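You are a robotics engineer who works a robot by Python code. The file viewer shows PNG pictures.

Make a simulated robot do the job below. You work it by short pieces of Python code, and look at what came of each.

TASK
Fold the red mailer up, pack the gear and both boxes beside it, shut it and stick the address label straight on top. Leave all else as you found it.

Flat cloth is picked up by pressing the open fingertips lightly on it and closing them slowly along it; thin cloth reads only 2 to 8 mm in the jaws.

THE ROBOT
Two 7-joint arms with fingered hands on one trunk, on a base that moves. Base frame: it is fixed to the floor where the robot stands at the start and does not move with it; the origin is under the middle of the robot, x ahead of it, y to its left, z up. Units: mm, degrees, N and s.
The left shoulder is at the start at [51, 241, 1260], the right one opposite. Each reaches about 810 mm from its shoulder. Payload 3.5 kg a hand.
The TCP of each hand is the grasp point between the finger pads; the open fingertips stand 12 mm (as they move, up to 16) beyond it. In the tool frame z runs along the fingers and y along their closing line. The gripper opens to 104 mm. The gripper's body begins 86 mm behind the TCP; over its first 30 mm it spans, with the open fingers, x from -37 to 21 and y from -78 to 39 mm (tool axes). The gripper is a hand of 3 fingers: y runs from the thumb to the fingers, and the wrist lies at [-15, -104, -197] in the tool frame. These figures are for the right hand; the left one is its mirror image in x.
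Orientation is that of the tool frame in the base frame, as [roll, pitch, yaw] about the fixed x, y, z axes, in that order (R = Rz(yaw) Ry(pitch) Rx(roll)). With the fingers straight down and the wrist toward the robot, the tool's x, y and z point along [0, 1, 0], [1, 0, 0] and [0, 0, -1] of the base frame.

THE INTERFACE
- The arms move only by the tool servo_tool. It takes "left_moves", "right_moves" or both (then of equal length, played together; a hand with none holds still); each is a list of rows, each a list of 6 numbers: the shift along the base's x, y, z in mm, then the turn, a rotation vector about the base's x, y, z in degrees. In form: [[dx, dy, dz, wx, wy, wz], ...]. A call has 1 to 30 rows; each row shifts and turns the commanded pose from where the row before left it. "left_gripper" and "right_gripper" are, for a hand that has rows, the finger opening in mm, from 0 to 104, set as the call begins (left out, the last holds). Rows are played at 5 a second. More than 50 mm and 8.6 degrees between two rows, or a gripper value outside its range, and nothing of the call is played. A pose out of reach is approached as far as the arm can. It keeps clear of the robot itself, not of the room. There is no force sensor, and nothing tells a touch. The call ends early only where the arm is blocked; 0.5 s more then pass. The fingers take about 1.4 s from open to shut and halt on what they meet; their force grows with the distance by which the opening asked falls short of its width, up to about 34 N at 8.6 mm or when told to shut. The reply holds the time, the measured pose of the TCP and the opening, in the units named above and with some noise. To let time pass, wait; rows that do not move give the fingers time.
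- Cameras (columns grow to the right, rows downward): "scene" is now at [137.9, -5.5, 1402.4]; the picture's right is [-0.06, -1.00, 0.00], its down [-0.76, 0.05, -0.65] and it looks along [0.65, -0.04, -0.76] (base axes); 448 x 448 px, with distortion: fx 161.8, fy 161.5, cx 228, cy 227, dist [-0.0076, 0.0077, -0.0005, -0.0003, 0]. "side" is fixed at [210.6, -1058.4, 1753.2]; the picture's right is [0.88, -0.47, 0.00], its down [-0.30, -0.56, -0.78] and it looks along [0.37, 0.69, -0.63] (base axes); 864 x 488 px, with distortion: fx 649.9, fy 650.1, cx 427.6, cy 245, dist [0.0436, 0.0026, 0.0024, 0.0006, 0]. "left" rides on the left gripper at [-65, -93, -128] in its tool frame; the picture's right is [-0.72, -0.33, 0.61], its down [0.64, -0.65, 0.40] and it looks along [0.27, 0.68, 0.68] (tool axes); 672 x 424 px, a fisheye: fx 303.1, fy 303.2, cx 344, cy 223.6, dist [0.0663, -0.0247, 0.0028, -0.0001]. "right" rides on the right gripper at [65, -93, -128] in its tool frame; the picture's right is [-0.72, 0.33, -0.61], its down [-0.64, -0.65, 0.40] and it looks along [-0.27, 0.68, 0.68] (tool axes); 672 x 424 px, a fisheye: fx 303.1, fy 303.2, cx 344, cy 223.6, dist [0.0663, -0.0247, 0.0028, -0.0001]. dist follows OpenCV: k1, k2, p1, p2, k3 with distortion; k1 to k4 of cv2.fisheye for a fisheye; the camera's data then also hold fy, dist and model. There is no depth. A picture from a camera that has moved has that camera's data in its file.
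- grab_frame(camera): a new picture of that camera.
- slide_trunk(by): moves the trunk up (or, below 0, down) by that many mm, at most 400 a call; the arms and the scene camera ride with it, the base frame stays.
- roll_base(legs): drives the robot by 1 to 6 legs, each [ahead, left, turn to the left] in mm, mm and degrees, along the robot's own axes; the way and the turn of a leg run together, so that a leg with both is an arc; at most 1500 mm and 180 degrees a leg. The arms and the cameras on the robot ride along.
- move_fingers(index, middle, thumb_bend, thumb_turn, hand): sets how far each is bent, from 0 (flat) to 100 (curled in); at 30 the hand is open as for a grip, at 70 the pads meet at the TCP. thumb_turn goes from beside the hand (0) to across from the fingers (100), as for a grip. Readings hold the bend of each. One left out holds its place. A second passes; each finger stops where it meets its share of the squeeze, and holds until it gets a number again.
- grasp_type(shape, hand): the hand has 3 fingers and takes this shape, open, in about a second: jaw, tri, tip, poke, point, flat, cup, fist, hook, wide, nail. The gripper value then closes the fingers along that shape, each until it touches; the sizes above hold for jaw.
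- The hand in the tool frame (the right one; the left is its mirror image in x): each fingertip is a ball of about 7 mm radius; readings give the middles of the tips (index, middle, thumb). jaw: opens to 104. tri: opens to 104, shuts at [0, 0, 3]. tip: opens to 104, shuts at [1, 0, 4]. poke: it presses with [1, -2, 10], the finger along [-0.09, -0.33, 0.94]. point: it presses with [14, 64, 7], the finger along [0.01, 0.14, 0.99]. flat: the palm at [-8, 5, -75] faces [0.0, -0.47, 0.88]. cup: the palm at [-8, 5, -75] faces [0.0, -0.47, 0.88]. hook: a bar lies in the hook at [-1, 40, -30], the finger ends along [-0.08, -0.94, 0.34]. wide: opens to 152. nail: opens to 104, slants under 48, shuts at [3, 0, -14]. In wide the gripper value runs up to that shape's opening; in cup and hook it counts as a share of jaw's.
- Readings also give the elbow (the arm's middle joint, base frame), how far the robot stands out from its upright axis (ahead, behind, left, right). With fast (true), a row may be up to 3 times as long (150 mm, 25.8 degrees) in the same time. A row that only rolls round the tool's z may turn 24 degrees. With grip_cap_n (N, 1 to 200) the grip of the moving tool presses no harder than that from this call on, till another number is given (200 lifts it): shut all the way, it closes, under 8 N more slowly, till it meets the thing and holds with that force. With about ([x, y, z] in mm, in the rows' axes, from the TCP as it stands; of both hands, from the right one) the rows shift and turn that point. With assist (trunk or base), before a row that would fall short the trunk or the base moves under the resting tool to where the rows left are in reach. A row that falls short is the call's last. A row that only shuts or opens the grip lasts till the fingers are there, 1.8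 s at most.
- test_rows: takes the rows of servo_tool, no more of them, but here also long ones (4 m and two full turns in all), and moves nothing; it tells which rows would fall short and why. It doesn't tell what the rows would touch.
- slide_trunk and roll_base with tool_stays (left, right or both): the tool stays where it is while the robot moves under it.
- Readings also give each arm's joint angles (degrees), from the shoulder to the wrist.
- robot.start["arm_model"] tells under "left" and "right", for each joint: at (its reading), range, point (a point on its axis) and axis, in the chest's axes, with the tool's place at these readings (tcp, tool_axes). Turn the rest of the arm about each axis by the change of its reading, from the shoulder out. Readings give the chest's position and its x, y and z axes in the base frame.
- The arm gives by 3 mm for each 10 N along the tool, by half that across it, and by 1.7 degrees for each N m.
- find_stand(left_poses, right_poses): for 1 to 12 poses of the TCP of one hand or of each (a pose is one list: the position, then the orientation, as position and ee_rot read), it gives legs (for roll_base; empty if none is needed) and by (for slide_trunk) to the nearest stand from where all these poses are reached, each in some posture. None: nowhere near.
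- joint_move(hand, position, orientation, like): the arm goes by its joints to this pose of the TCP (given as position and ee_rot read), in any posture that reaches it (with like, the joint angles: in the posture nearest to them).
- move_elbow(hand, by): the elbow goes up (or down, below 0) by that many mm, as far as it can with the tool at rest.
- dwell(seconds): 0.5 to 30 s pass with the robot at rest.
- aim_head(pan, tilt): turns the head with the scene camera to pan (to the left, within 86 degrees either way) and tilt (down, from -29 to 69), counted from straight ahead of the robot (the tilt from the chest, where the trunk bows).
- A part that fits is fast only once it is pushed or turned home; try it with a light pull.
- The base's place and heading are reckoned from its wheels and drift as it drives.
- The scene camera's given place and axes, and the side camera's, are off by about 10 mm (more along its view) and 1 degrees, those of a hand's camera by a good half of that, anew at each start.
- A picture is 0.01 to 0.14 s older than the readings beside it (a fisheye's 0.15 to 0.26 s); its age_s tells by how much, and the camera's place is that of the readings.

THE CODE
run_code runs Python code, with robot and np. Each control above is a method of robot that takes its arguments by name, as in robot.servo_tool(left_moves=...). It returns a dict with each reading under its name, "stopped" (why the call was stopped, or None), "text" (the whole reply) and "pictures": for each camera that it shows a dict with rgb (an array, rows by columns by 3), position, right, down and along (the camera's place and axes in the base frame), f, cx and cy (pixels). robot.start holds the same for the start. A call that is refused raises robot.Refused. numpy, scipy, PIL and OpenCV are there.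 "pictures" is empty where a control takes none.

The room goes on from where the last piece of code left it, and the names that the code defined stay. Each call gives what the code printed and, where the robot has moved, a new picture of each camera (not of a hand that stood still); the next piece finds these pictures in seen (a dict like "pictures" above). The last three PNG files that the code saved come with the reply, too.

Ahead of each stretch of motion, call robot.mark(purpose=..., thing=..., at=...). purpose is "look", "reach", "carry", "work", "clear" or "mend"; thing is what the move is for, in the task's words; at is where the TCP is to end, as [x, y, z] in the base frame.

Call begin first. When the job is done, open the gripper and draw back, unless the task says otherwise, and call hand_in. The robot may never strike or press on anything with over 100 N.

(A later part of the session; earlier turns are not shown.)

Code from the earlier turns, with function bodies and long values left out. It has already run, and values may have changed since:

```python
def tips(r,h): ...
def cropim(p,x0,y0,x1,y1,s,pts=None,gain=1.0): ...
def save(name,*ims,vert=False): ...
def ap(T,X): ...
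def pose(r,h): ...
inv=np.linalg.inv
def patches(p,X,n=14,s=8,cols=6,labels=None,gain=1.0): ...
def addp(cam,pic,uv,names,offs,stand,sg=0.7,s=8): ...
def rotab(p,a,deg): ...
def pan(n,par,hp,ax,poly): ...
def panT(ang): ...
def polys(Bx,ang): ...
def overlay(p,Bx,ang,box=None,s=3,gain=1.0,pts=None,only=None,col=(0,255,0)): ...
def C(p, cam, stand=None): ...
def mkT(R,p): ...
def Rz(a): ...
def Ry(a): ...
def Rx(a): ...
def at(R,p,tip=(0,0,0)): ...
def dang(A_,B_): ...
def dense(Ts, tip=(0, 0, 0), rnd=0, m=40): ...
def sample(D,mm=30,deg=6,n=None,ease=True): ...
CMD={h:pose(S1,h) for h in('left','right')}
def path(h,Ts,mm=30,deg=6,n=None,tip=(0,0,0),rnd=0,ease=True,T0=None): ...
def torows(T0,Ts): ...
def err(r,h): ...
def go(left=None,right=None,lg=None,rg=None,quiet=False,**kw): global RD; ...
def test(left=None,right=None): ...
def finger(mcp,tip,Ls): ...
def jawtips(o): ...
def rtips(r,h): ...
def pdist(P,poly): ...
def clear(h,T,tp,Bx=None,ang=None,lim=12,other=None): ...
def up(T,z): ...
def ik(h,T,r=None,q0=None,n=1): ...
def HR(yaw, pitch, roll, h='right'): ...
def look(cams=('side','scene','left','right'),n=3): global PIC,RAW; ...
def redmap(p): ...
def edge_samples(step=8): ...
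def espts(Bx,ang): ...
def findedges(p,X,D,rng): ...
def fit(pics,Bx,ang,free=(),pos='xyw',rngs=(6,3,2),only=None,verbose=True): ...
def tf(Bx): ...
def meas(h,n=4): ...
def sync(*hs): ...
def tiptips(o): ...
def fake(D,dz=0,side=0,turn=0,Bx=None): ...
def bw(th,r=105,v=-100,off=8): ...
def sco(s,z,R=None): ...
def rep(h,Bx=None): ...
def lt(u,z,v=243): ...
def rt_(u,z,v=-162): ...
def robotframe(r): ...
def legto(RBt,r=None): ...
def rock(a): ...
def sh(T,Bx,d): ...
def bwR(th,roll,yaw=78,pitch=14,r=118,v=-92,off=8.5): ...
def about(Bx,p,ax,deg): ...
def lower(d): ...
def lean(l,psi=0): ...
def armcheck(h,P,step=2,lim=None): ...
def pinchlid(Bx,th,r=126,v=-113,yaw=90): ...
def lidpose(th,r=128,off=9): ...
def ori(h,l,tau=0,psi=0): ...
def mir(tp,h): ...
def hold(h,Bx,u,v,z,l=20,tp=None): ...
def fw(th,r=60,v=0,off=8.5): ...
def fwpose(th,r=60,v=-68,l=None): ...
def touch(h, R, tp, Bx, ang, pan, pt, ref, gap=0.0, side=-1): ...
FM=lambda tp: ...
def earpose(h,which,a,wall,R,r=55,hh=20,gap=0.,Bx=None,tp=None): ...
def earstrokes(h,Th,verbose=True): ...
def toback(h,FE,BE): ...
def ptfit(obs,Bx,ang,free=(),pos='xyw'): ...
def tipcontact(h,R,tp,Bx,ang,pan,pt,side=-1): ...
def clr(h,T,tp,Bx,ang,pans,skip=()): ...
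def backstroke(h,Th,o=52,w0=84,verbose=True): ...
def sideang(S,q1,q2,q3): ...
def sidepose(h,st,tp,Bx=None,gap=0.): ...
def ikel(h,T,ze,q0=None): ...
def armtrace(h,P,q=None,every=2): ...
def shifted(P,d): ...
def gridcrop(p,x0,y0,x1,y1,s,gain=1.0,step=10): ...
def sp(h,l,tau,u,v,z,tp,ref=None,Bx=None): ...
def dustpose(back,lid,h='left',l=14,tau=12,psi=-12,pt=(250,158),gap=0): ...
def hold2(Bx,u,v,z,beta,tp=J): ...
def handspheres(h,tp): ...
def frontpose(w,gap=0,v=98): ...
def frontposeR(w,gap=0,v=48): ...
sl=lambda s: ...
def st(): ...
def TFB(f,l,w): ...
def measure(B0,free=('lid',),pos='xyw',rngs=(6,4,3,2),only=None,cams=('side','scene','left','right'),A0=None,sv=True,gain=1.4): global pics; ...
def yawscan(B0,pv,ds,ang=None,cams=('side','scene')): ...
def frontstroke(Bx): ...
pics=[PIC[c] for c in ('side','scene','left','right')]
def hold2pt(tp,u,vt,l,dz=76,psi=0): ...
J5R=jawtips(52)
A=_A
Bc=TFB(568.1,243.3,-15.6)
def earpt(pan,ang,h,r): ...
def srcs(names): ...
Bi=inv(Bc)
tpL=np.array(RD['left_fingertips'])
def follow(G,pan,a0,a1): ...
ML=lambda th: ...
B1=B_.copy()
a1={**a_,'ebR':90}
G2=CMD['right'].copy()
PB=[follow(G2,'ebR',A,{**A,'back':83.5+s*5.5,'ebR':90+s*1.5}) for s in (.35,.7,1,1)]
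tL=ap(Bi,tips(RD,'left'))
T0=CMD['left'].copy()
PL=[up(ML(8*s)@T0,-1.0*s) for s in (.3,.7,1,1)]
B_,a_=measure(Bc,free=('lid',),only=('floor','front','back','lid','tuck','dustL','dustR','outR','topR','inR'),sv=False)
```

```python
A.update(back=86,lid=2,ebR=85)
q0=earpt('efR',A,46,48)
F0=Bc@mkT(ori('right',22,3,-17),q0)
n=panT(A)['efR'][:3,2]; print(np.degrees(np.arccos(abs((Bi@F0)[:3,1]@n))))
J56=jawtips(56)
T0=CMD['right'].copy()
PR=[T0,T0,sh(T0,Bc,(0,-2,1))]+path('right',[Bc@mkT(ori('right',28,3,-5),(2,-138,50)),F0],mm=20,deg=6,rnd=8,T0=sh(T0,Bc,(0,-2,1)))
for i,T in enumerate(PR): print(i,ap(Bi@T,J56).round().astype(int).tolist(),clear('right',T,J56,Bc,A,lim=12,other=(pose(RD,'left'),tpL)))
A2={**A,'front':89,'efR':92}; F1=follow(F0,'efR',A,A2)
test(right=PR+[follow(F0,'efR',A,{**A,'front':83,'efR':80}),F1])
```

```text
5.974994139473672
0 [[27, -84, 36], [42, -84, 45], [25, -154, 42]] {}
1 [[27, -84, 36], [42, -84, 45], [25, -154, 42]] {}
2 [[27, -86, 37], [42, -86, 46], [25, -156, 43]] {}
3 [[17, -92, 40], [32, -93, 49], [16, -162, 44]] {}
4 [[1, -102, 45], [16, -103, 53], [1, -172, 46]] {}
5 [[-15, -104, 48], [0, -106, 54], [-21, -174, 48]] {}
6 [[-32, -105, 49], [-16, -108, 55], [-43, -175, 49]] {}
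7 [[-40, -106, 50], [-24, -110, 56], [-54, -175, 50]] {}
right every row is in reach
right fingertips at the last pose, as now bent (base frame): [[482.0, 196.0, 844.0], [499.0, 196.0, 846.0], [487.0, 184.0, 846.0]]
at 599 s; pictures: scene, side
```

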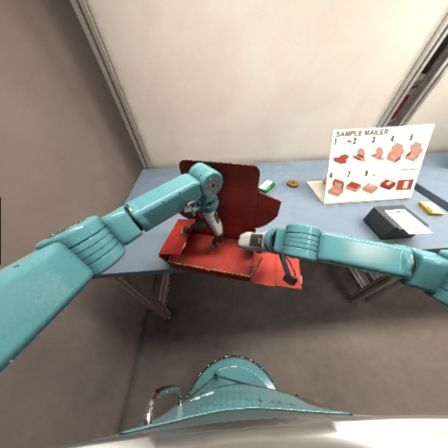

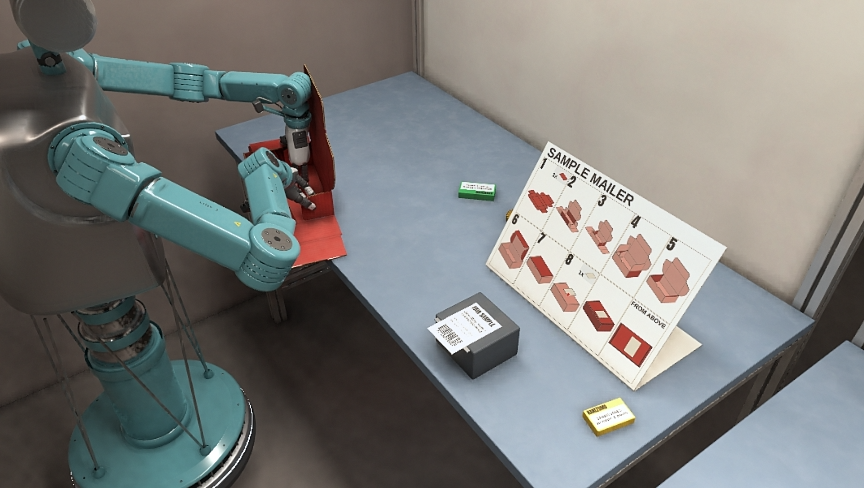

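```python
robot.mark(purpose='reach',thing='right front ear of the red mailer',at=F0[:3,3].round().tolist())
r=go(right=[T0],rg=56,quiet=True); print(r['right_opening'],r['clock'])
r=go(right=PR[2:],quiet=True); print('R',ap(Bi,tips(RD,'right')).round(1).tolist())
r=go(right=[F0],rg=0,grip_cap_n=20)
print('L',ap(Bi,tips(RD,'left')).round(1).tolist(),'R',ap(Bi,tips(RD,'right')).round(1).tolist())
B_,a_=measure(Bc,free=('lid','back'),only=('floor','front','back','lid','tuck','dustL','dustR','outR','topR','inR'),sv=False)
save('a.png',overlay(PIC['right'],B_,A,box=(150,60,520,400),s=2.5,gain=1.8,only=('floor','back','ebR','efR','front','outR')),overlay(PIC['left'],B_,A,box=(60,0,400,260),s=2.6,gain=1.6,only=('floor','back','ebR','efR','front','outR')))
```

```text
55.6 602.4
R [[-36.0, -108.3, 49.1], [-21.2, -112.9, 54.5], [-51.7, -179.8, 47.9]]
t 607.8 stopped None base [48.6, 226.5, 5.5] chest [106.7, 236.9, 1173.0]
  right [471.3, 173.3, 855.2] [176.8, 22.2, 154.3] open 0.1 jaw bend [70.0, 71.0, 70.0, 100.0] q [51.1, 44.8, -71.0, 135.4, 21.7, -69.7, 17.5] elb [332.3, -180.0, 1003.0]
  err left [ 2.8 -4.4 12.8] [-0.3 -0.6  0. ]
  err right [ 2.1 -3.6 -1.9] [ 0.1 -0.3  0.2]
L [[11.8, 23.7, 11.3], [27.8, 26.0, 7.9], [7.2, 110.9, 87.0]] R [[-46.1, -135.8, 46.9], [-30.8, -143.9, 53.2], [-43.6, -150.8, 48.7]]
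fit {'x': np.float64(-1.2), 'y': np.float64(0.6), 'w': np.float64(-0.1), 'lid': np.float64(6.3), 'back': np.float64(-5.4)} sd [0.2 0.4 0.1 0.9 0.7] n [156, 166, 18, 133] med 0.38 {'back': np.float64(80.6), 'lid': np.float64(8.3), 'ebL': 86, 'ebR': 85, 'front': 76.8, 'efL': 86, 'efR': 68, 'outL': 59, 'topL': 22, 'inL': 78}
(array([567.1, 244.2, 803.2]), array([  0.  ,   0.  , -15.72]))
at 616 s; pictures: scene, right, side, a.png
```

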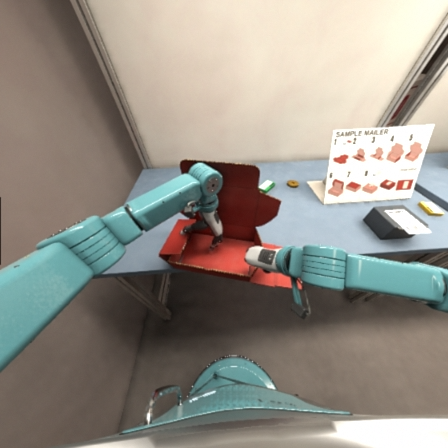

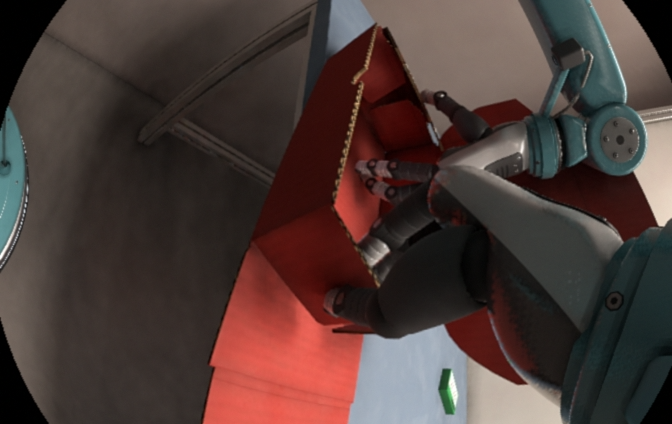

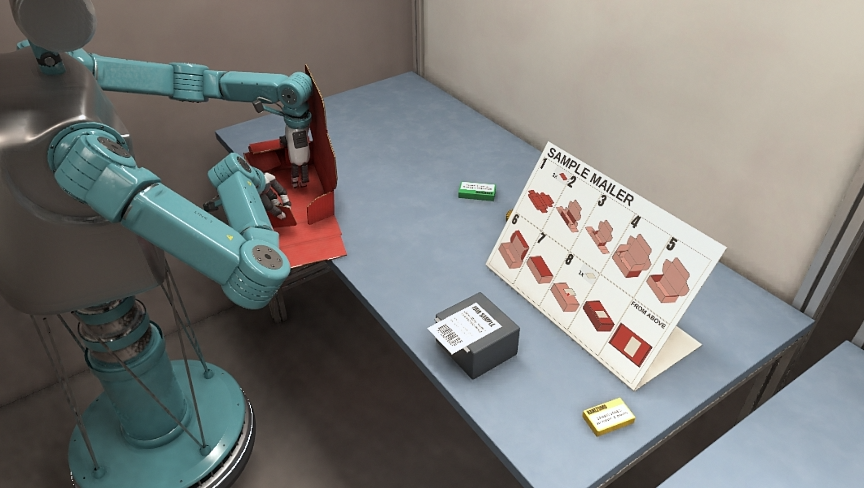

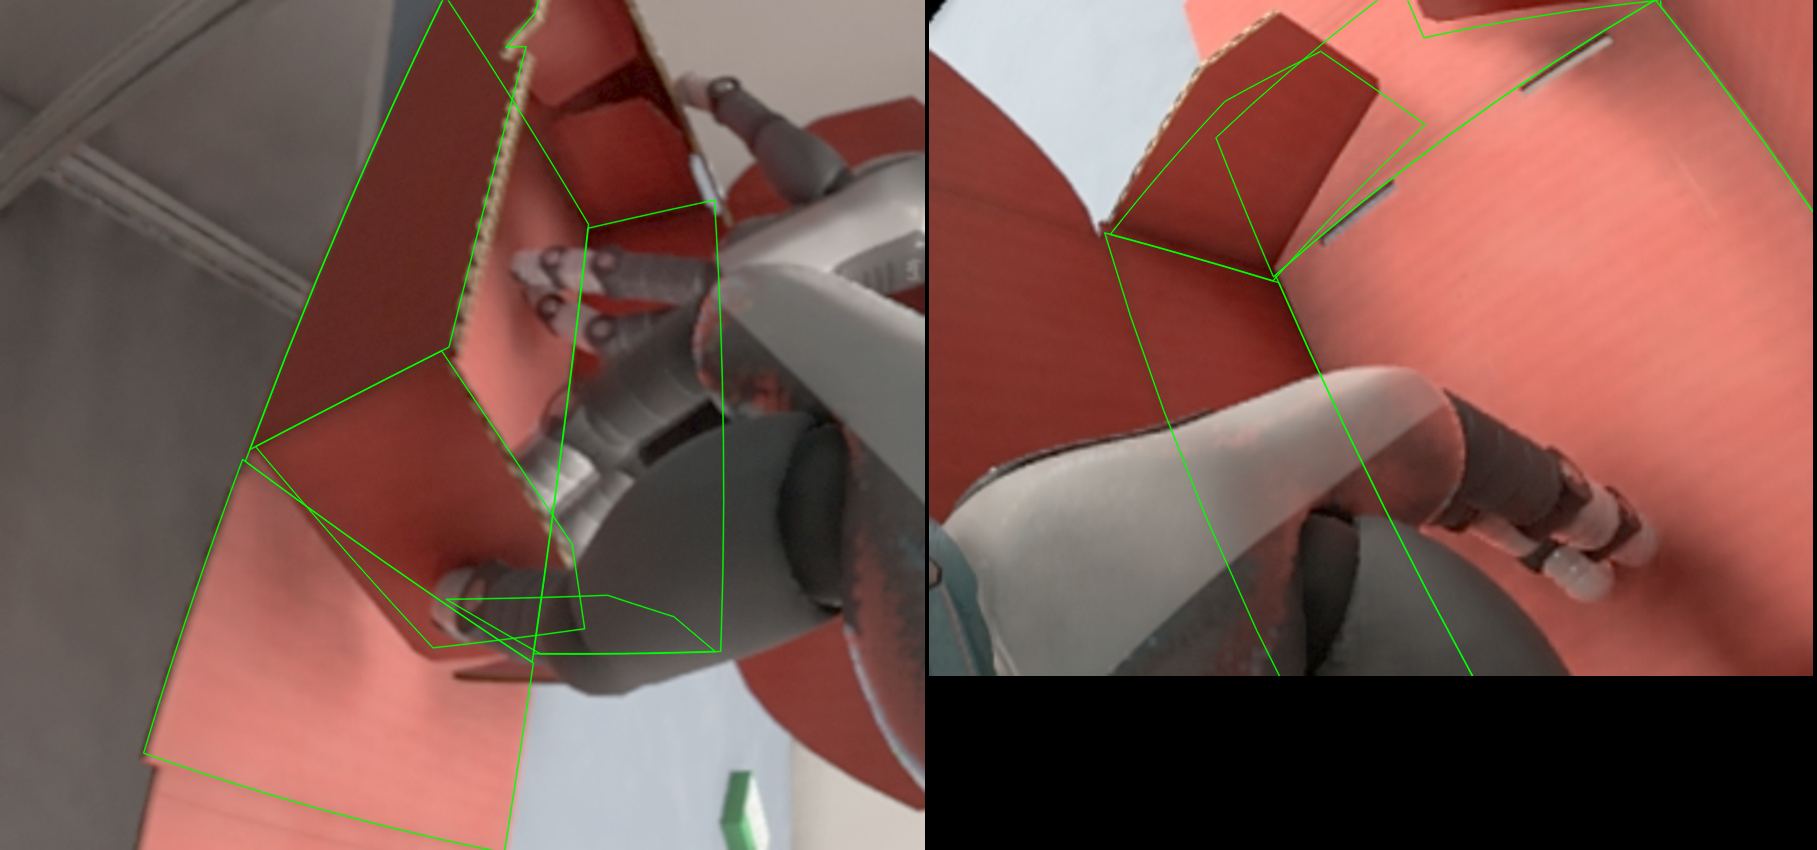

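```python
A.update(back=83,lid=5,ebR=70)
PB=[follow(F0,'efR',A,{**A,'front':76.8+s*13.2,'efR':68+s*26}) for s in (.12,.28,.46,.64,.82,.94,1,1)]
tL=ap(Bi,tips(RD,'left')); T0L=CMD['left'].copy()
def sinkL(T,d,f=0):  # thumb down by d, fingers down by f
    M=about(Bc,tL[2],(1,0,0),-np.degrees((d-f)/85.)); return up(M@T,-d)
print(ap(Bi@sinkL(pose(RD,'left'),6,1),np.array(RD['left_fingertips'])).round(1))
PL=[sinkL(T0L,6*s,1*s) for s in (0,.1,.3,.5,.7,.9,1,1)]
robot.mark(purpose='work',thing='front wall of the red mailer',at=PB[-1][:3,3].round().tolist())
r=go(left=PL,right=PB)
print('L',ap(Bi,tips(RD,'left')).round(1).tolist(),'R',ap(Bi,tips(RD,'right')).round(1).tolist())
A.update(front=88,efR=93)
B_,a_=measure(Bc,free=('lid','back','ebR'),only=('floor','back','lid','tuck','dustL','dustR','outR','topR','inR','ebR'),sv=False)
save('a.png',overlay(PIC['right'],B_,a_,box=(150,60,520,400),s=2.5,gain=1.8,only=('floor','back','ebR','efR','front','outR')),overlay(PIC['left'],B_,a_,box=(100,0,600,300),s=2.,gain=1.6,only=('floor','back','ebR','efR','front','outR')))
save('b.png',overlay(PIC['side'],B_,a_,box=(235,55,355,275),s=5),overlay(PIC['scene'],B_,a_,box=(150,150,310,300),s=6))
```

```text
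[[ 11.8  19.4  10.6]
 [ 27.8  21.5   7. ]
 [  7.2 110.9  81. ]]
t 619.2 stopped None base [48.6, 226.6, 5.5] chest [106.3, 237.4, 1173.0]
  left [557.2, 373.1, 848.8] [-142.7, 4.4, 1.7] open 92.3 jaw bend [31.0, 32.0, 38.0, 97.0] q [73.9, 8.4, -67.3, 66.7, 63.0, -99.2, -41.6] elb [382.8, 521.0, 1049.0]
  right [488.9, 195.3, 846.3] [-179.1, 9.4, -178.5] open 0.1 jaw bend [71.0, 71.0, 70.0, 100.0] q [64.2, 42.6, -73.0, 115.0, 68.6, -56.7, -22.7] elb [369.1, -166.4, 1039.0]
  err left [ 2.3 -1.  12.2] [ 0.1 -1.  -0. ]
  err right [ 1.6 -0.4 -1.9] [-0.  -0.1  0.2]
L [[10.9, 22.1, 9.4], [27.6, 26.1, 7.3], [4.7, 112.7, 79.6]] R [[-33.0, -114.8, 39.1], [-16.5, -113.6, 40.5], [-26.2, -127.6, 40.4]]
fit {'x': np.float64(0.2), 'y': np.float64(0.4), 'w': np.float64(0.1), 'lid': np.float64(2.4), 'back': np.float64(-0.8), 'ebR': np.float64(5.1)} sd [0.3 0.4 0.1 1.1 0.7 1.8] n [186, 162, 22, 48] med 0.59 {'back': np.float64(82.2), 'lid': np.float64(7.4), 'ebL': 86, 'ebR': np.float64(75.1), 'front': 88, 'efL': 86, 'efR': 93, 'outL': 59, 'topL': 22, 'inL': 78}
(array([568.4, 243.6, 803.2]), array([  0.  ,   0.  , -15.55]))
at 627 s; pictures: scene, right, side, a.png, b.png
```

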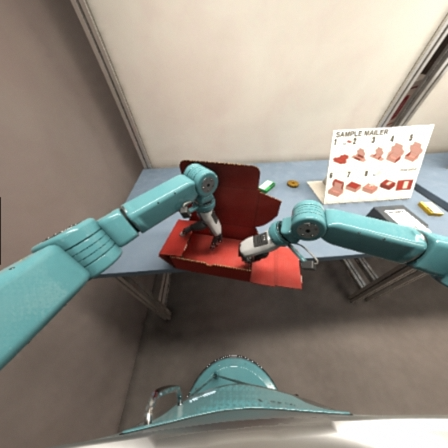

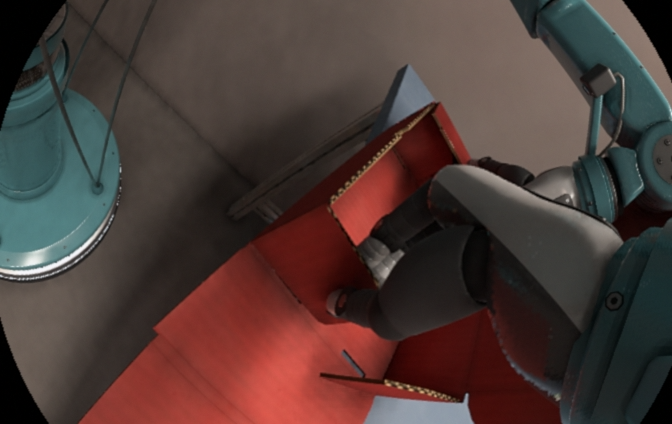

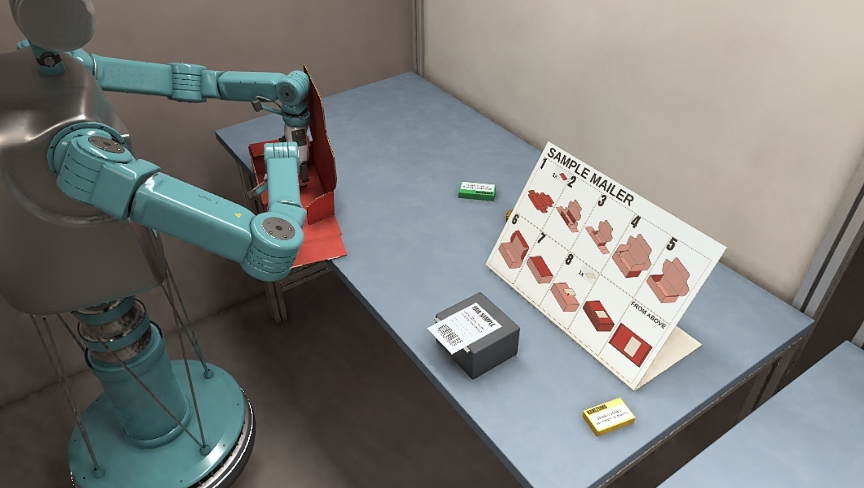

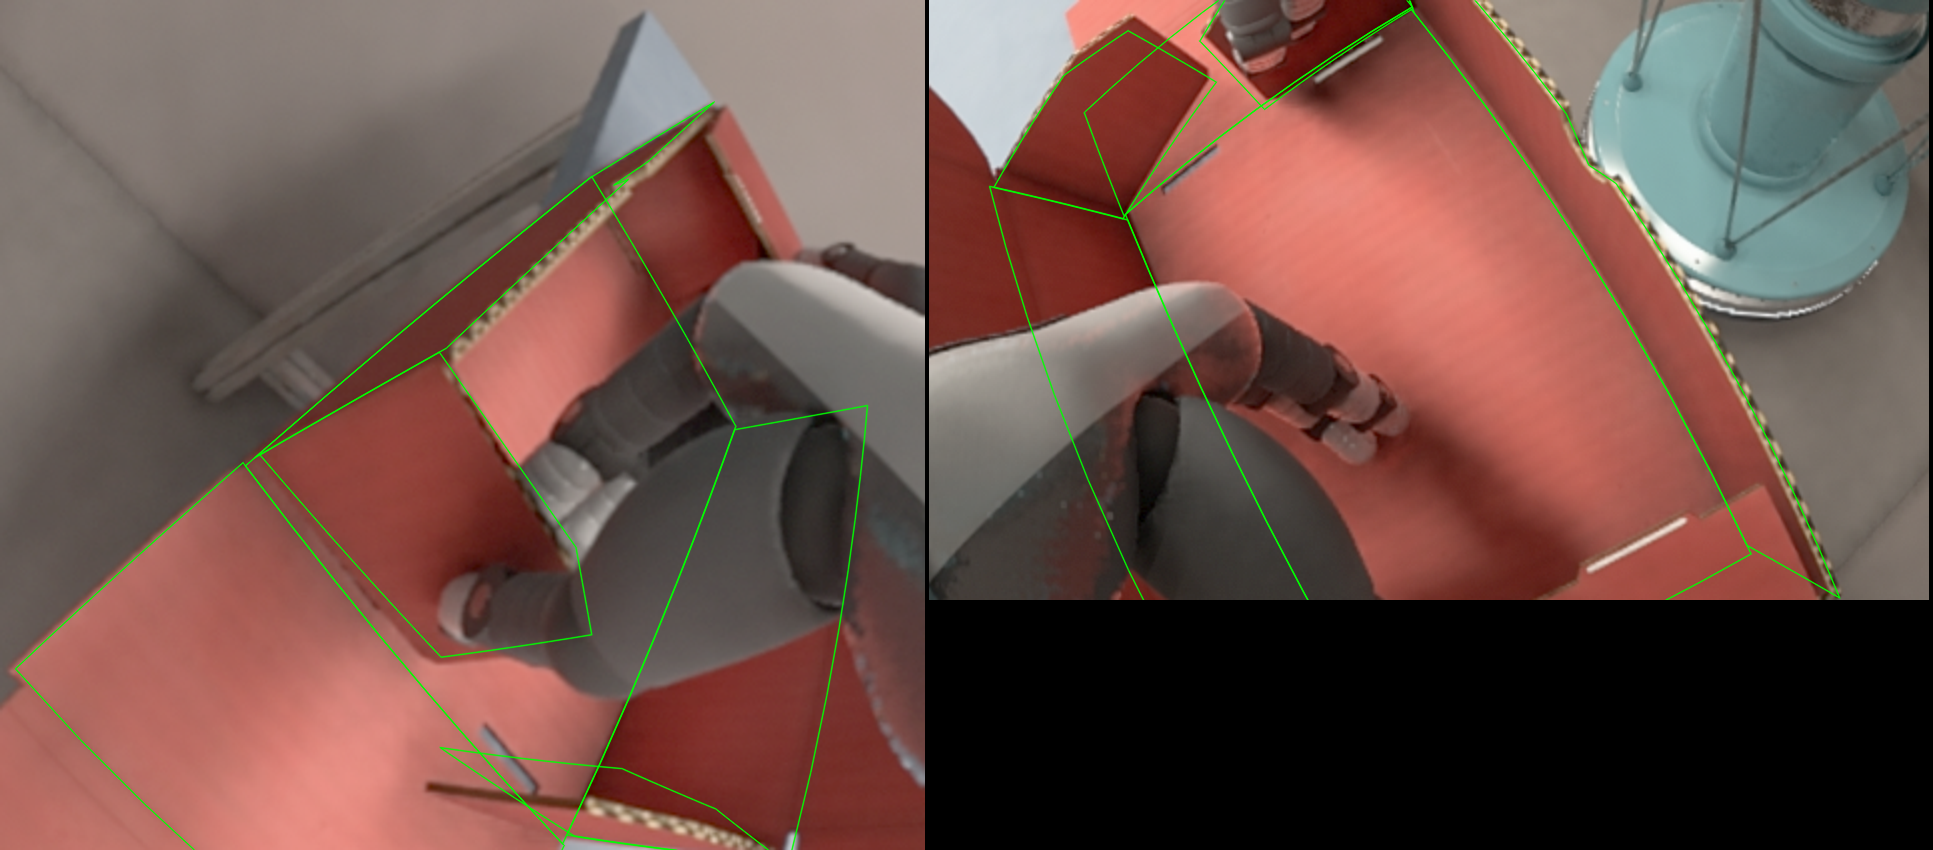

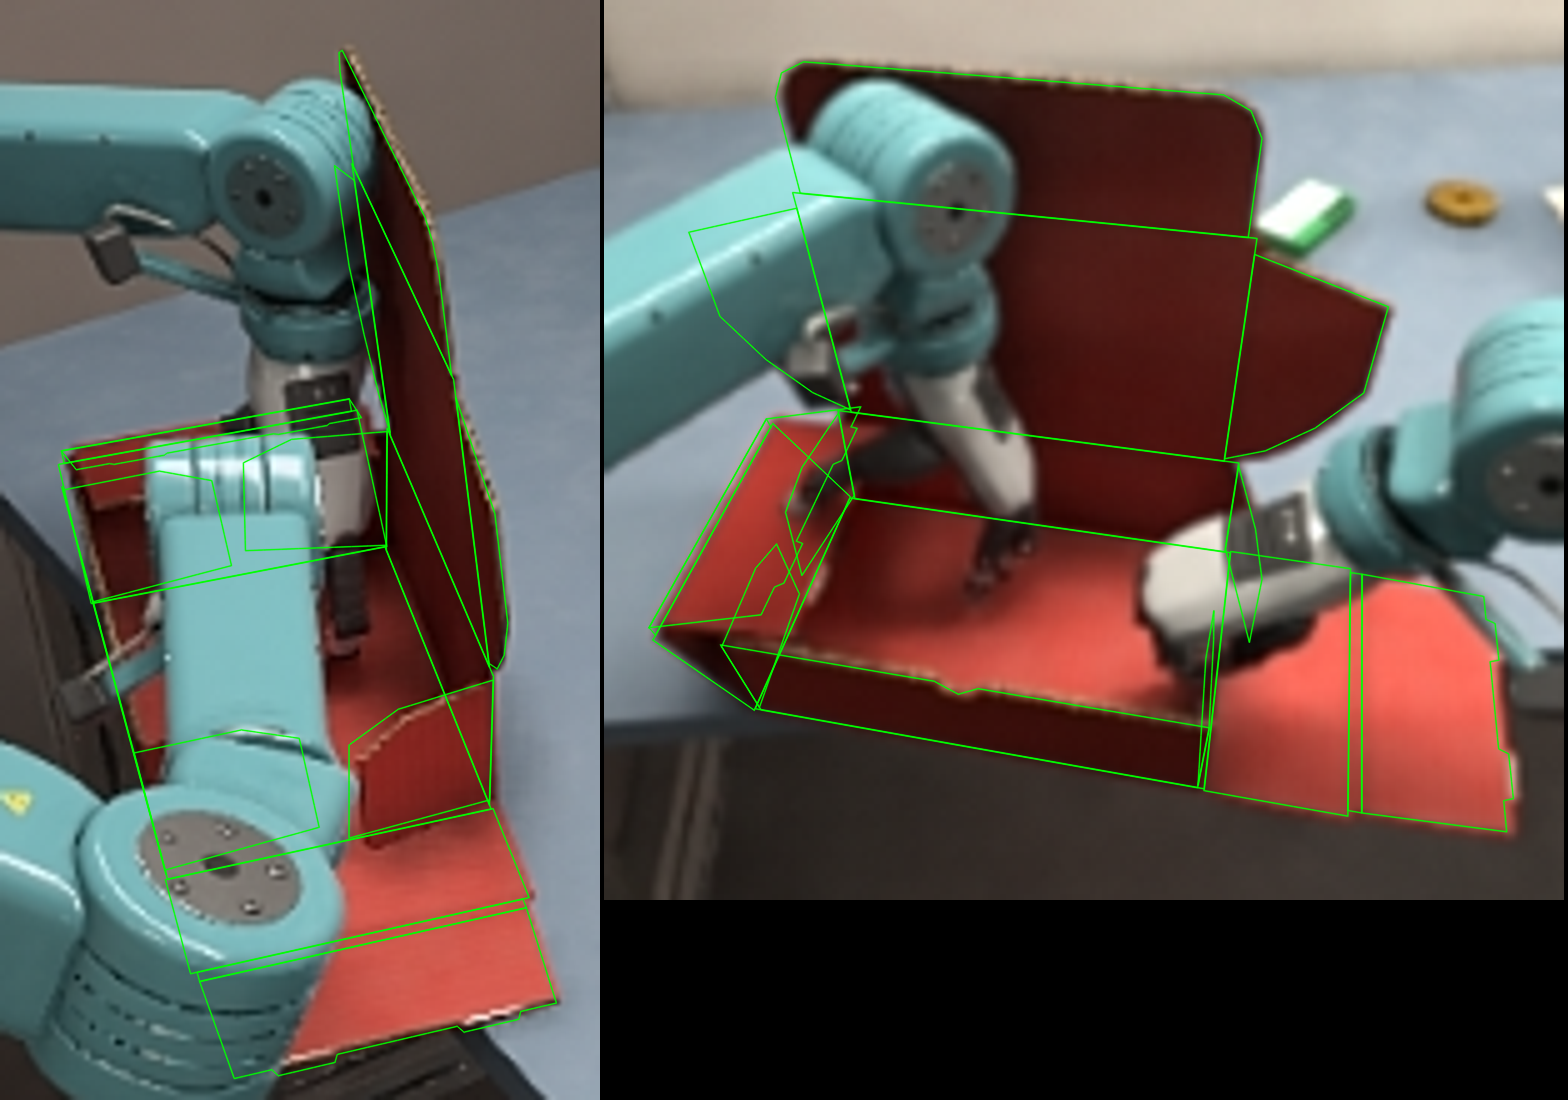

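```python
obs=[(PIC['right'],'ebR',(81,-197),(320.8,374.8)),(PIC['right'],'ebR',(134,-197),(385.2,381.2)),(PIC['left'],'ebR',(81,-197),(239.5,35)),(PIC['left'],'ebR',(134,-197),(200.5,8)),(PIC['side'],'ebR',(81,-197),(308.6,224.6)),(PIC['side'],'ebR',(134,-197),(306.4,206.4))]
_,a2=ptfit(obs,B_,{**a_},free=('back','ebR'),pos='')
_,a2=ptfit(obs[:4],B_,{**a_},free=('back','ebR'),pos='')
B3,a3=fit(pics,B_,{**a_,'back':86,'lid':3,'ebR':69,'front':89,'outL':62,'topL':25,'inL':100},free=('outL','topL','inL'),pos='',only=('outL','topL','inL'),rngs=(8,5,3))
save('b.png',overlay(PIC['left'],B_,a3,box=(230,200,640,424),s=2.5,gain=1.4),overlay(PIC['scene'],B_,a3,box=(150,190,240,290),s=6))
```

```text
ptfit (array([568.4, 243.6, 803.2]), array([  0.  ,   0.  , -15.55])) {'back': 85.5, 'lid': 7.4, 'ebL': 86.0, 'ebR': 66.9, 'front': 88.0, 'efL': 86.0, 'efR': 93.0, 'outL': 59.0, 'topL': 22.0, 'inL': 78.0} res [5.3 0.5 2.5 2.5 2.4 1.4]
ptfit (array([568.4, 243.6, 803.2]), array([  0.  ,   0.  , -15.55])) {'back': 85.6, 'lid': 7.4, 'ebL': 86.0, 'ebR': 66.8, 'front': 88.0, 'efL': 86.0, 'efR': 93.0, 'outL': 59.0, 'topL': 22.0, 'inL': 78.0} res [5.4 0.4 2.6 2.3]
fit {'outL': np.float64(-5.7), 'topL': np.float64(31.2), 'inL': np.float64(7.8)} sd [0.4 2.  7.4] n [55, 95, 34, 35] med 0.71 {'back': 86, 'lid': 3, 'ebL': 86, 'ebR': 69, 'front': 89, 'efL': 86, 'efR': 93, 'outL': np.float64(56.3), 'topL': np.float64(56.2), 'inL': np.float64(107.8)}
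at 627 s; pictures: b.png
```

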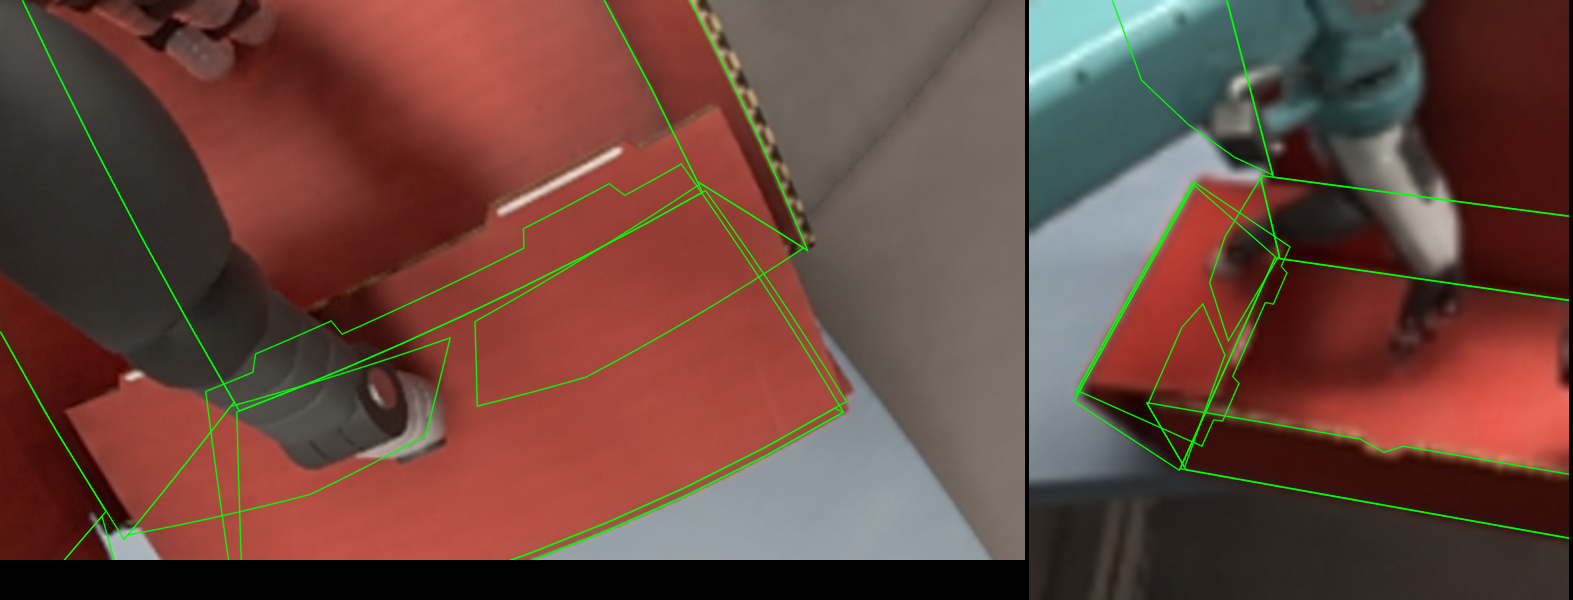

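```python
Bc=TFB(568.4,243.5,-15.55); Bi=inv(Bc)
A.update(back=86,lid=3.5,ebR=67,front=88,efR=67,outL=60,topL=25,inL=98)
T0=CMD['right'].copy()
def outpose(q1,r,l,tau,u,q2=0,q3=0,tp=J5R,gap=0.):
    return touch('right',ori('right',l,tau),tp,Bc,{**A,**sideang('R',q1,q2,q3)},'outR',(u,-(126+r)),FM(tp),gap)
W=[sh(T0,Bc,(-1,-12,6)),Bc@at(ori('right',8,4,-3),(-26,-112,100),FM(J5R)),Bc@at(ori('right',14,4,0),(-28,-160,100),FM(J5R)),sp('right',36,4,-45,192,44,J5R),sp('right',66,0,-108,196,16,J5R),sp('right',80,0,-104,190,-30,J5R),sp('right',80,0,-56,188,-28,J5R)]
PR=path('right',W,mm=34,deg=7.5,tip=FM(J5R),rnd=12)
print(len(PR)); test(right=PR)
for i,T in enumerate(PR): print(i,ap(Bi@T,J5R).round().astype(int).tolist(),clear('right',T,J5R,Bc,A,lim=14,other=(pose(RD,'left'),tpL)))
armtrace('right',PR,every=2)
print(outpose(0,62,80,0,-52)[1:], ap(Bi@outpose(0,62,80,0,-52)[0],J5R).round())
```

```text
15
right every row is in reach
right fingertips at the last pose, as now bent (base frame): [[447.0, 103.0, 769.0], [451.0, 101.0, 784.0], [445.0, 90.0, 774.0]]
0 [[-41, -101, 53], [-25, -98, 55], [-26, -166, 56]] {'efR': (10, 'thumb3')}
1 [[-37, -108, 82], [-20, -107, 84], [-29, -174, 81]] {}
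2 [[-35, -129, 99], [-18, -129, 101], [-31, -196, 96]] {}
3 [[-37, -160, 95], [-21, -160, 98], [-31, -226, 93]] {}
4 [[-42, -172, 76], [-26, -172, 82], [-35, -238, 75]] {}
5 [[-47, -182, 57], [-32, -182, 65], [-40, -249, 57]] {}
6 [[-54, -191, 40], [-40, -191, 50], [-47, -257, 41]] {}
7 [[-67, -193, 32], [-54, -193, 43], [-61, -259, 34]] {}
8 [[-81, -194, 24], [-69, -194, 37], [-76, -260, 28]] {}
9 [[-95, -195, 17], [-85, -195, 31], [-91, -261, 22]] {}
10 [[-108, -196, 9], [-100, -195, 24], [-106, -262, 15]] {}
11 [[-109, -194, -10], [-103, -193, 6], [-109, -260, -4]] {}
12 [[-105, -191, -33], [-101, -190, -17], [-104, -257, -27]] {}
13 [[-74, -189, -37], [-70, -188, -20], [-74, -255, -31]] {'outR': (8, 'middle2')}
14 [[-58, -188, -36], [-54, -188, -20], [-58, -254, -30]] {'outR': (3, 'middle2')}
0 elb [ 336. -221. 1048.] wr [ 473.   23. 1059.] q [ 64.  46. -71. 119.  69. -57. -20.] 0.0
2 elb [ 306. -255. 1069.] wr [ 442.  -12. 1093.] q [ 64.  55. -66. 128.  67. -55.  -9.] 0.0
4 elb [ 253. -286. 1077.] wr [ 391.  -42. 1064.] q [ 55.  66. -67. 137.  51. -46. -11.] 0.0
6 elb [ 212. -293. 1060.] wr [ 332.  -45. 1010.] q [ 37.  70. -67. 142.  14. -40.  -1.] 0.0
8 elb [ 176. -283. 1026.] wr [267. -24. 968.] q [ 18.  66. -67. 144. -24. -46.   7.] 0.0
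10 elb [ 140. -264.  993.] wr [210.  -3. 918.] q [  5.  59. -71. 138. -59. -51.  13.] 0.0
12 elb [ 132. -234.  958.] wr [194.   7. 830.] q [  4.  51. -75. 119. -87. -54.  27.] 0.0
14 elb [ 152. -233.  956.] wr [239.  -3. 823.] q [  9.  50. -73. 115. -84. -50.  29.] 0.0
('middle2', np.float64(24.5)) [[ -54. -188.  -34.]
 [ -50. -188.  -17.]
 [ -54. -254.  -28.]]
at 630 s; pictures: scene, side
```

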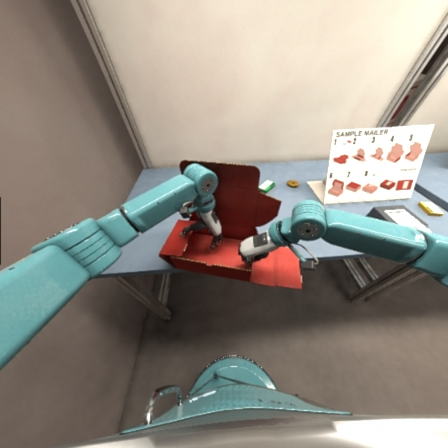

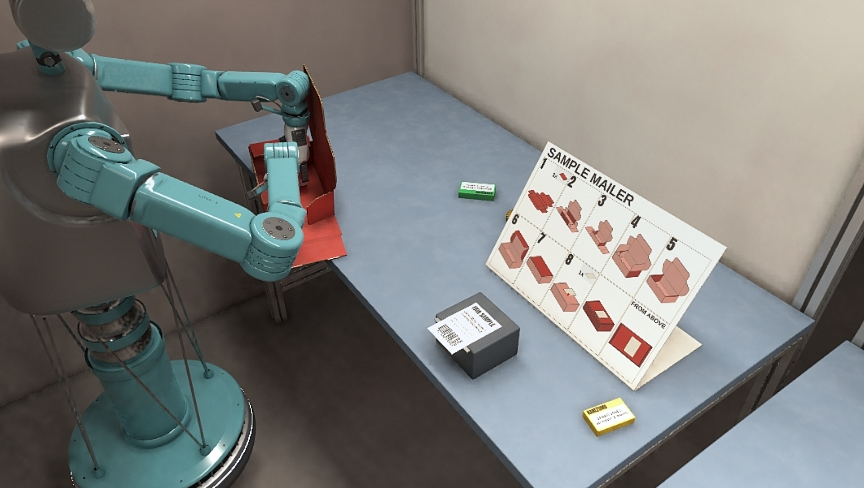

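```python
OP=[outpose(*s) for s in ((0,62,80,0,-52),(10,62,80,0,-51),(20,62,78,2,-48),(30,63,73,4,-42))]
for T,nm,d in OP: print(nm,ap(Bi@T,J5R).round().tolist())
PU=path('right',[o[0] for o in OP],mm=9,deg=5,T0=PR[-1],tip=FM(J5R),ease=False)
print(len(PU)); test(right=PR+PU)
robot.mark(purpose='reach',thing='right side wall of the red mailer',at=PR[-1][:3,3].round().tolist())
r=go(right=[sh(T0,Bc,(0,-3,1)),sh(T0,Bc,(0,-7,2)),sh(T0,Bc,(0,-11,3)),sh(T0,Bc,(0,-12,4))]+PR,rg=52,grip_cap_n=200,quiet=True); print(r['right_opening'])
print('L',ap(Bi,tips(RD,'left')).round(1).tolist(),err(RD,'left')[0],'R',ap(Bi,tips(RD,'right')).round(1).tolist(),err(RD,'right')[0])
robot.mark(purpose='work',thing='right side wall of the red mailer',at=PU[-1][:3,3].round().tolist())
r=go(right=PU+[PU[-1]])
print('L',ap(Bi,tips(RD,'left')).round(1).tolist(),'R',ap(Bi,tips(RD,'right')).round(1).tolist())
look(); a_={**A,**sideang('R',30,0,0),'efR':72,'ebR':72}
save('b.png',overlay(PIC['side'],Bc,a_,box=(235,55,355,275),s=5),overlay(PIC['scene'],Bc,a_,box=(150,150,310,300),s=6))
save('a.png',overlay(PIC['left'],Bc,a_,box=(60,0,600,300),s=2.5,gain=1.6,only=('floor','back','ebR','efR','front','outR')))
```

```text
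middle2 [[-54.0, -188.0, -34.0], [-50.0, -188.0, -17.0], [-54.0, -254.0, -28.0]]
middle2 [[-53.0, -192.0, -25.0], [-49.0, -192.0, -9.0], [-53.0, -258.0, -19.0]]
middle2 [[-50.0, -195.0, -18.0], [-46.0, -195.0, -1.0], [-48.0, -262.0, -12.0]]
middle1 [[-45.0, -199.0, -10.0], [-39.0, -199.0, 6.0], [-40.0, -265.0, -5.0]]
4
right every row is in reach
right fingertips at the last pose, as now bent (base frame): [[460.0, 90.0, 795.0], [466.0, 87.0, 810.0], [460.0, 77.0, 800.0]]
51.0
L [[9.7, 23.5, 11.0], [26.2, 26.7, 8.2], [3.7, 114.7, 81.8]] [ 1.   0.9 13.7] R [[-56.2, -187.9, -37.6], [-53.8, -188.4, -20.8], [-56.3, -254.8, -32.4]] [ 1.1 -0.2 -1.3]
t 638.3 stopped None base [48.6, 226.5, 5.5] chest [108.1, 237.1, 1172.1]
  right [458.5, 85.8, 796.2] [178.9, 73.2, 174.0] open 50.6 jaw bend [50.0, 50.0, 51.0, 100.0] q [12.0, 59.1, -69.2, 124.2, -71.7, -41.2, 27.4] elb [195.6, -241.4, 988.7]
  err left [ 3.2 -1.4 14.1] [-0.9 -1.5  0.6]
  err right [ 1.9 -0.5 -3.5] [-0.9 -0.1 -0. ]
L [[12.6, 21.0, 12.0], [29.2, 22.5, 8.5], [4.8, 112.4, 81.1]] R [[-42.4, -199.1, -13.5], [-38.6, -200.3, 1.3], [-37.1, -265.8, -8.9]]
at 646 s; pictures: scene, right, left, side, b.png, a.png
```

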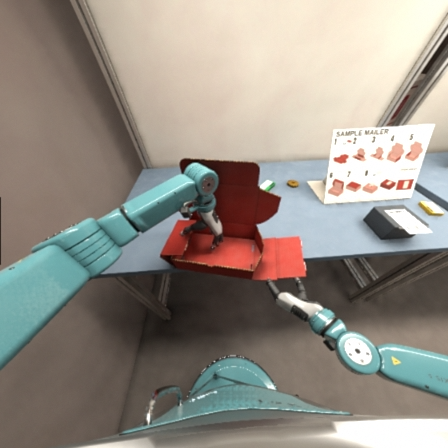

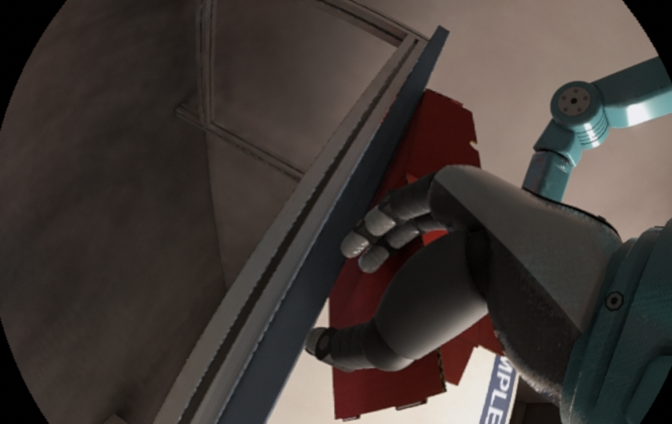

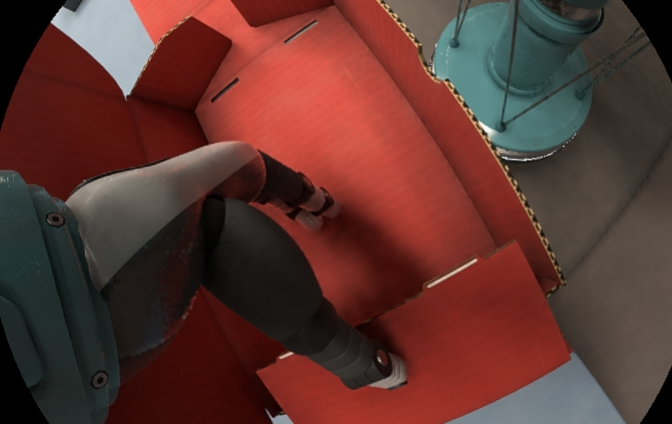

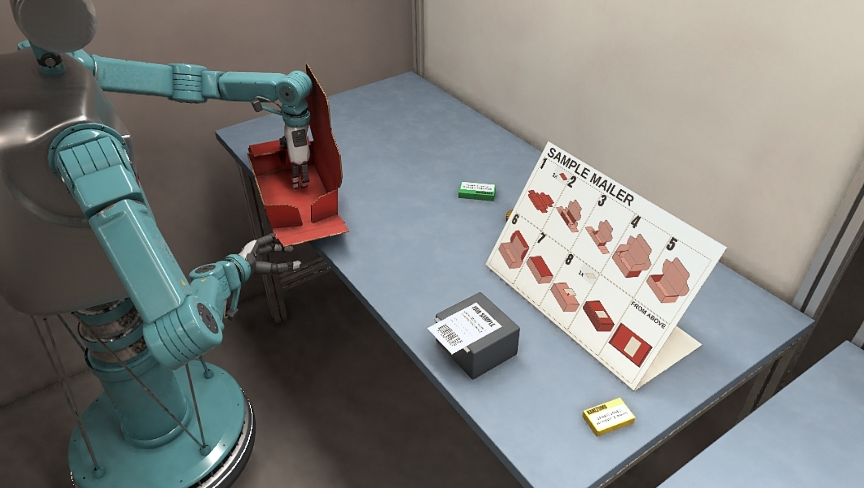

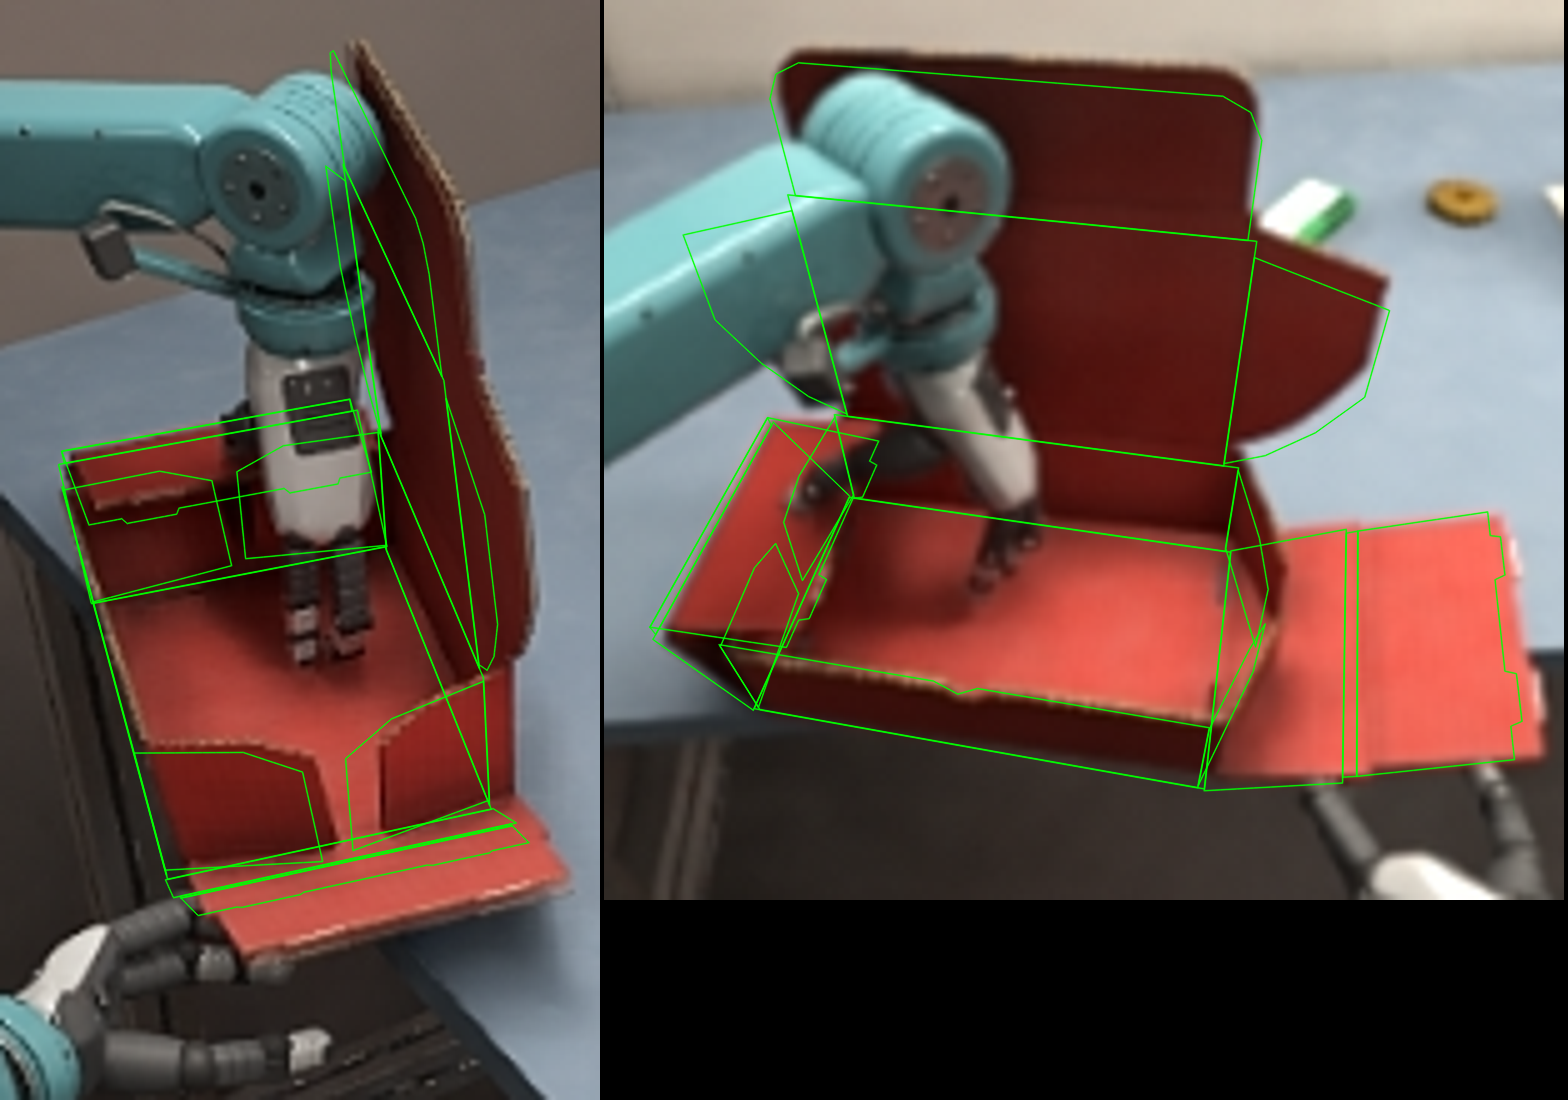

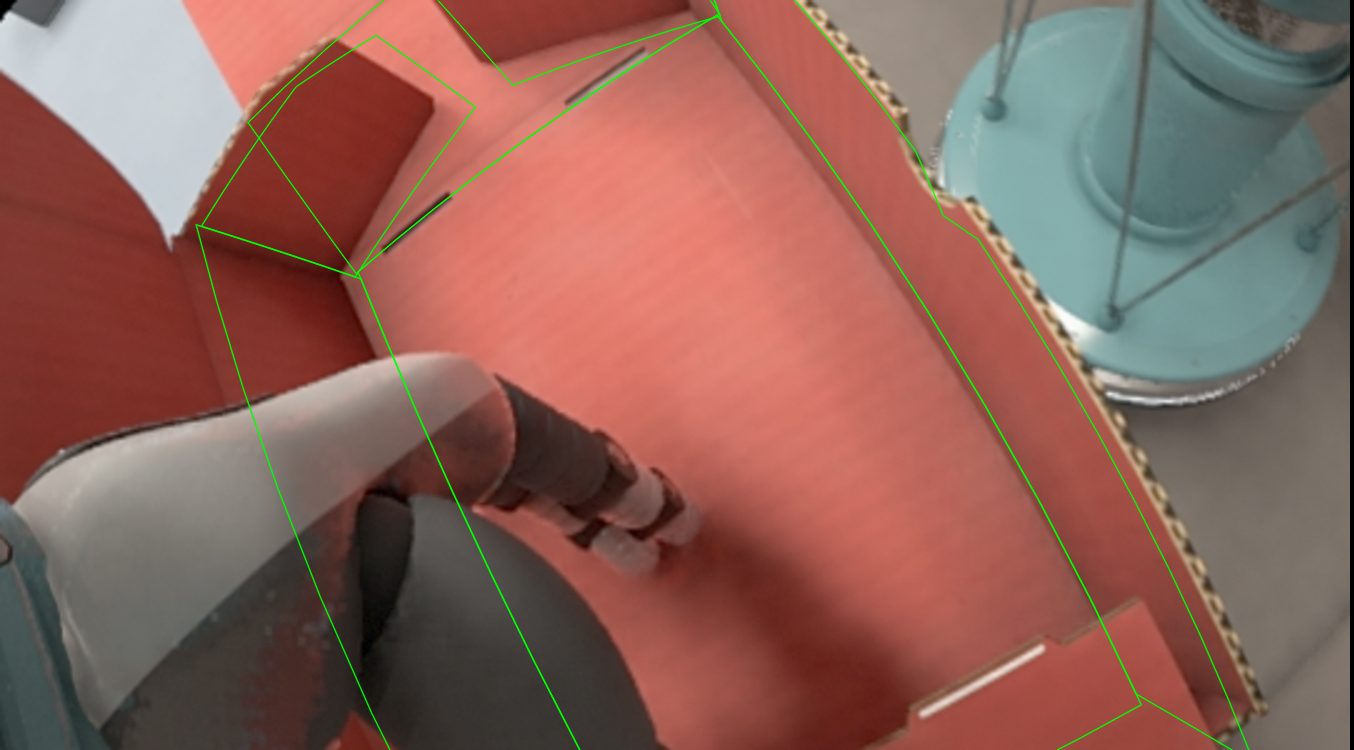

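```python
pics=[PIC[c] for c in ('side','scene','left')]
B0=about(Bc,(0,126,0),(0,0,1),2)@about(Bc,(0,126,0),(1,0,0),-1.5)@Bc
a0={**A,**sideang('R',18,0,0),'back':84,'lid':3}
B_,a_=fit(pics,B0,a0,free=('outR','lid'),pos='xyzrpw',rngs=(8,6,4,3),only=('floor','front','back','lid','tuck','dustR','outR','topR','inR'))
print(tf(B_))
save('b.png',overlay(PIC['side'],B_,a_,box=(235,55,355,275),s=5),overlay(PIC['scene'],B_,a_,box=(150,150,310,300),s=6))
save('a.png',overlay(PIC['left'],B_,a_,box=(60,0,600,300),s=2.5,gain=1.6,only=('floor','back','ebR','efR','front','outR')))
```

```text
fit {'x': np.float64(3.3), 'y': np.float64(-6.2), 'z': np.float64(-7.8), 'r': np.float64(-0.4), 'p': np.float64(-2.0), 'w': np.float64(-0.8), 'outR': np.float64(2.5), 'lid': np.float64(-2.3)} sd [0.6 1.1 1.  0.3 0.5 0.1 0.5 0.6] n [262, 195, 12] med 0.49 {'back': 84, 'lid': np.float64(0.7), 'ebL': 86, 'ebR': 67, 'front': 88, 'efL': 86, 'efR': 67, 'outL': 60, 'topL': 25, 'inL': 98, 'outR': np.float64(20.5)}
(array([574.4, 235.4, 798.9]), array([ -1.84,  -2.04, -14.25]))
at 646 s; pictures: b.png, a.png
```

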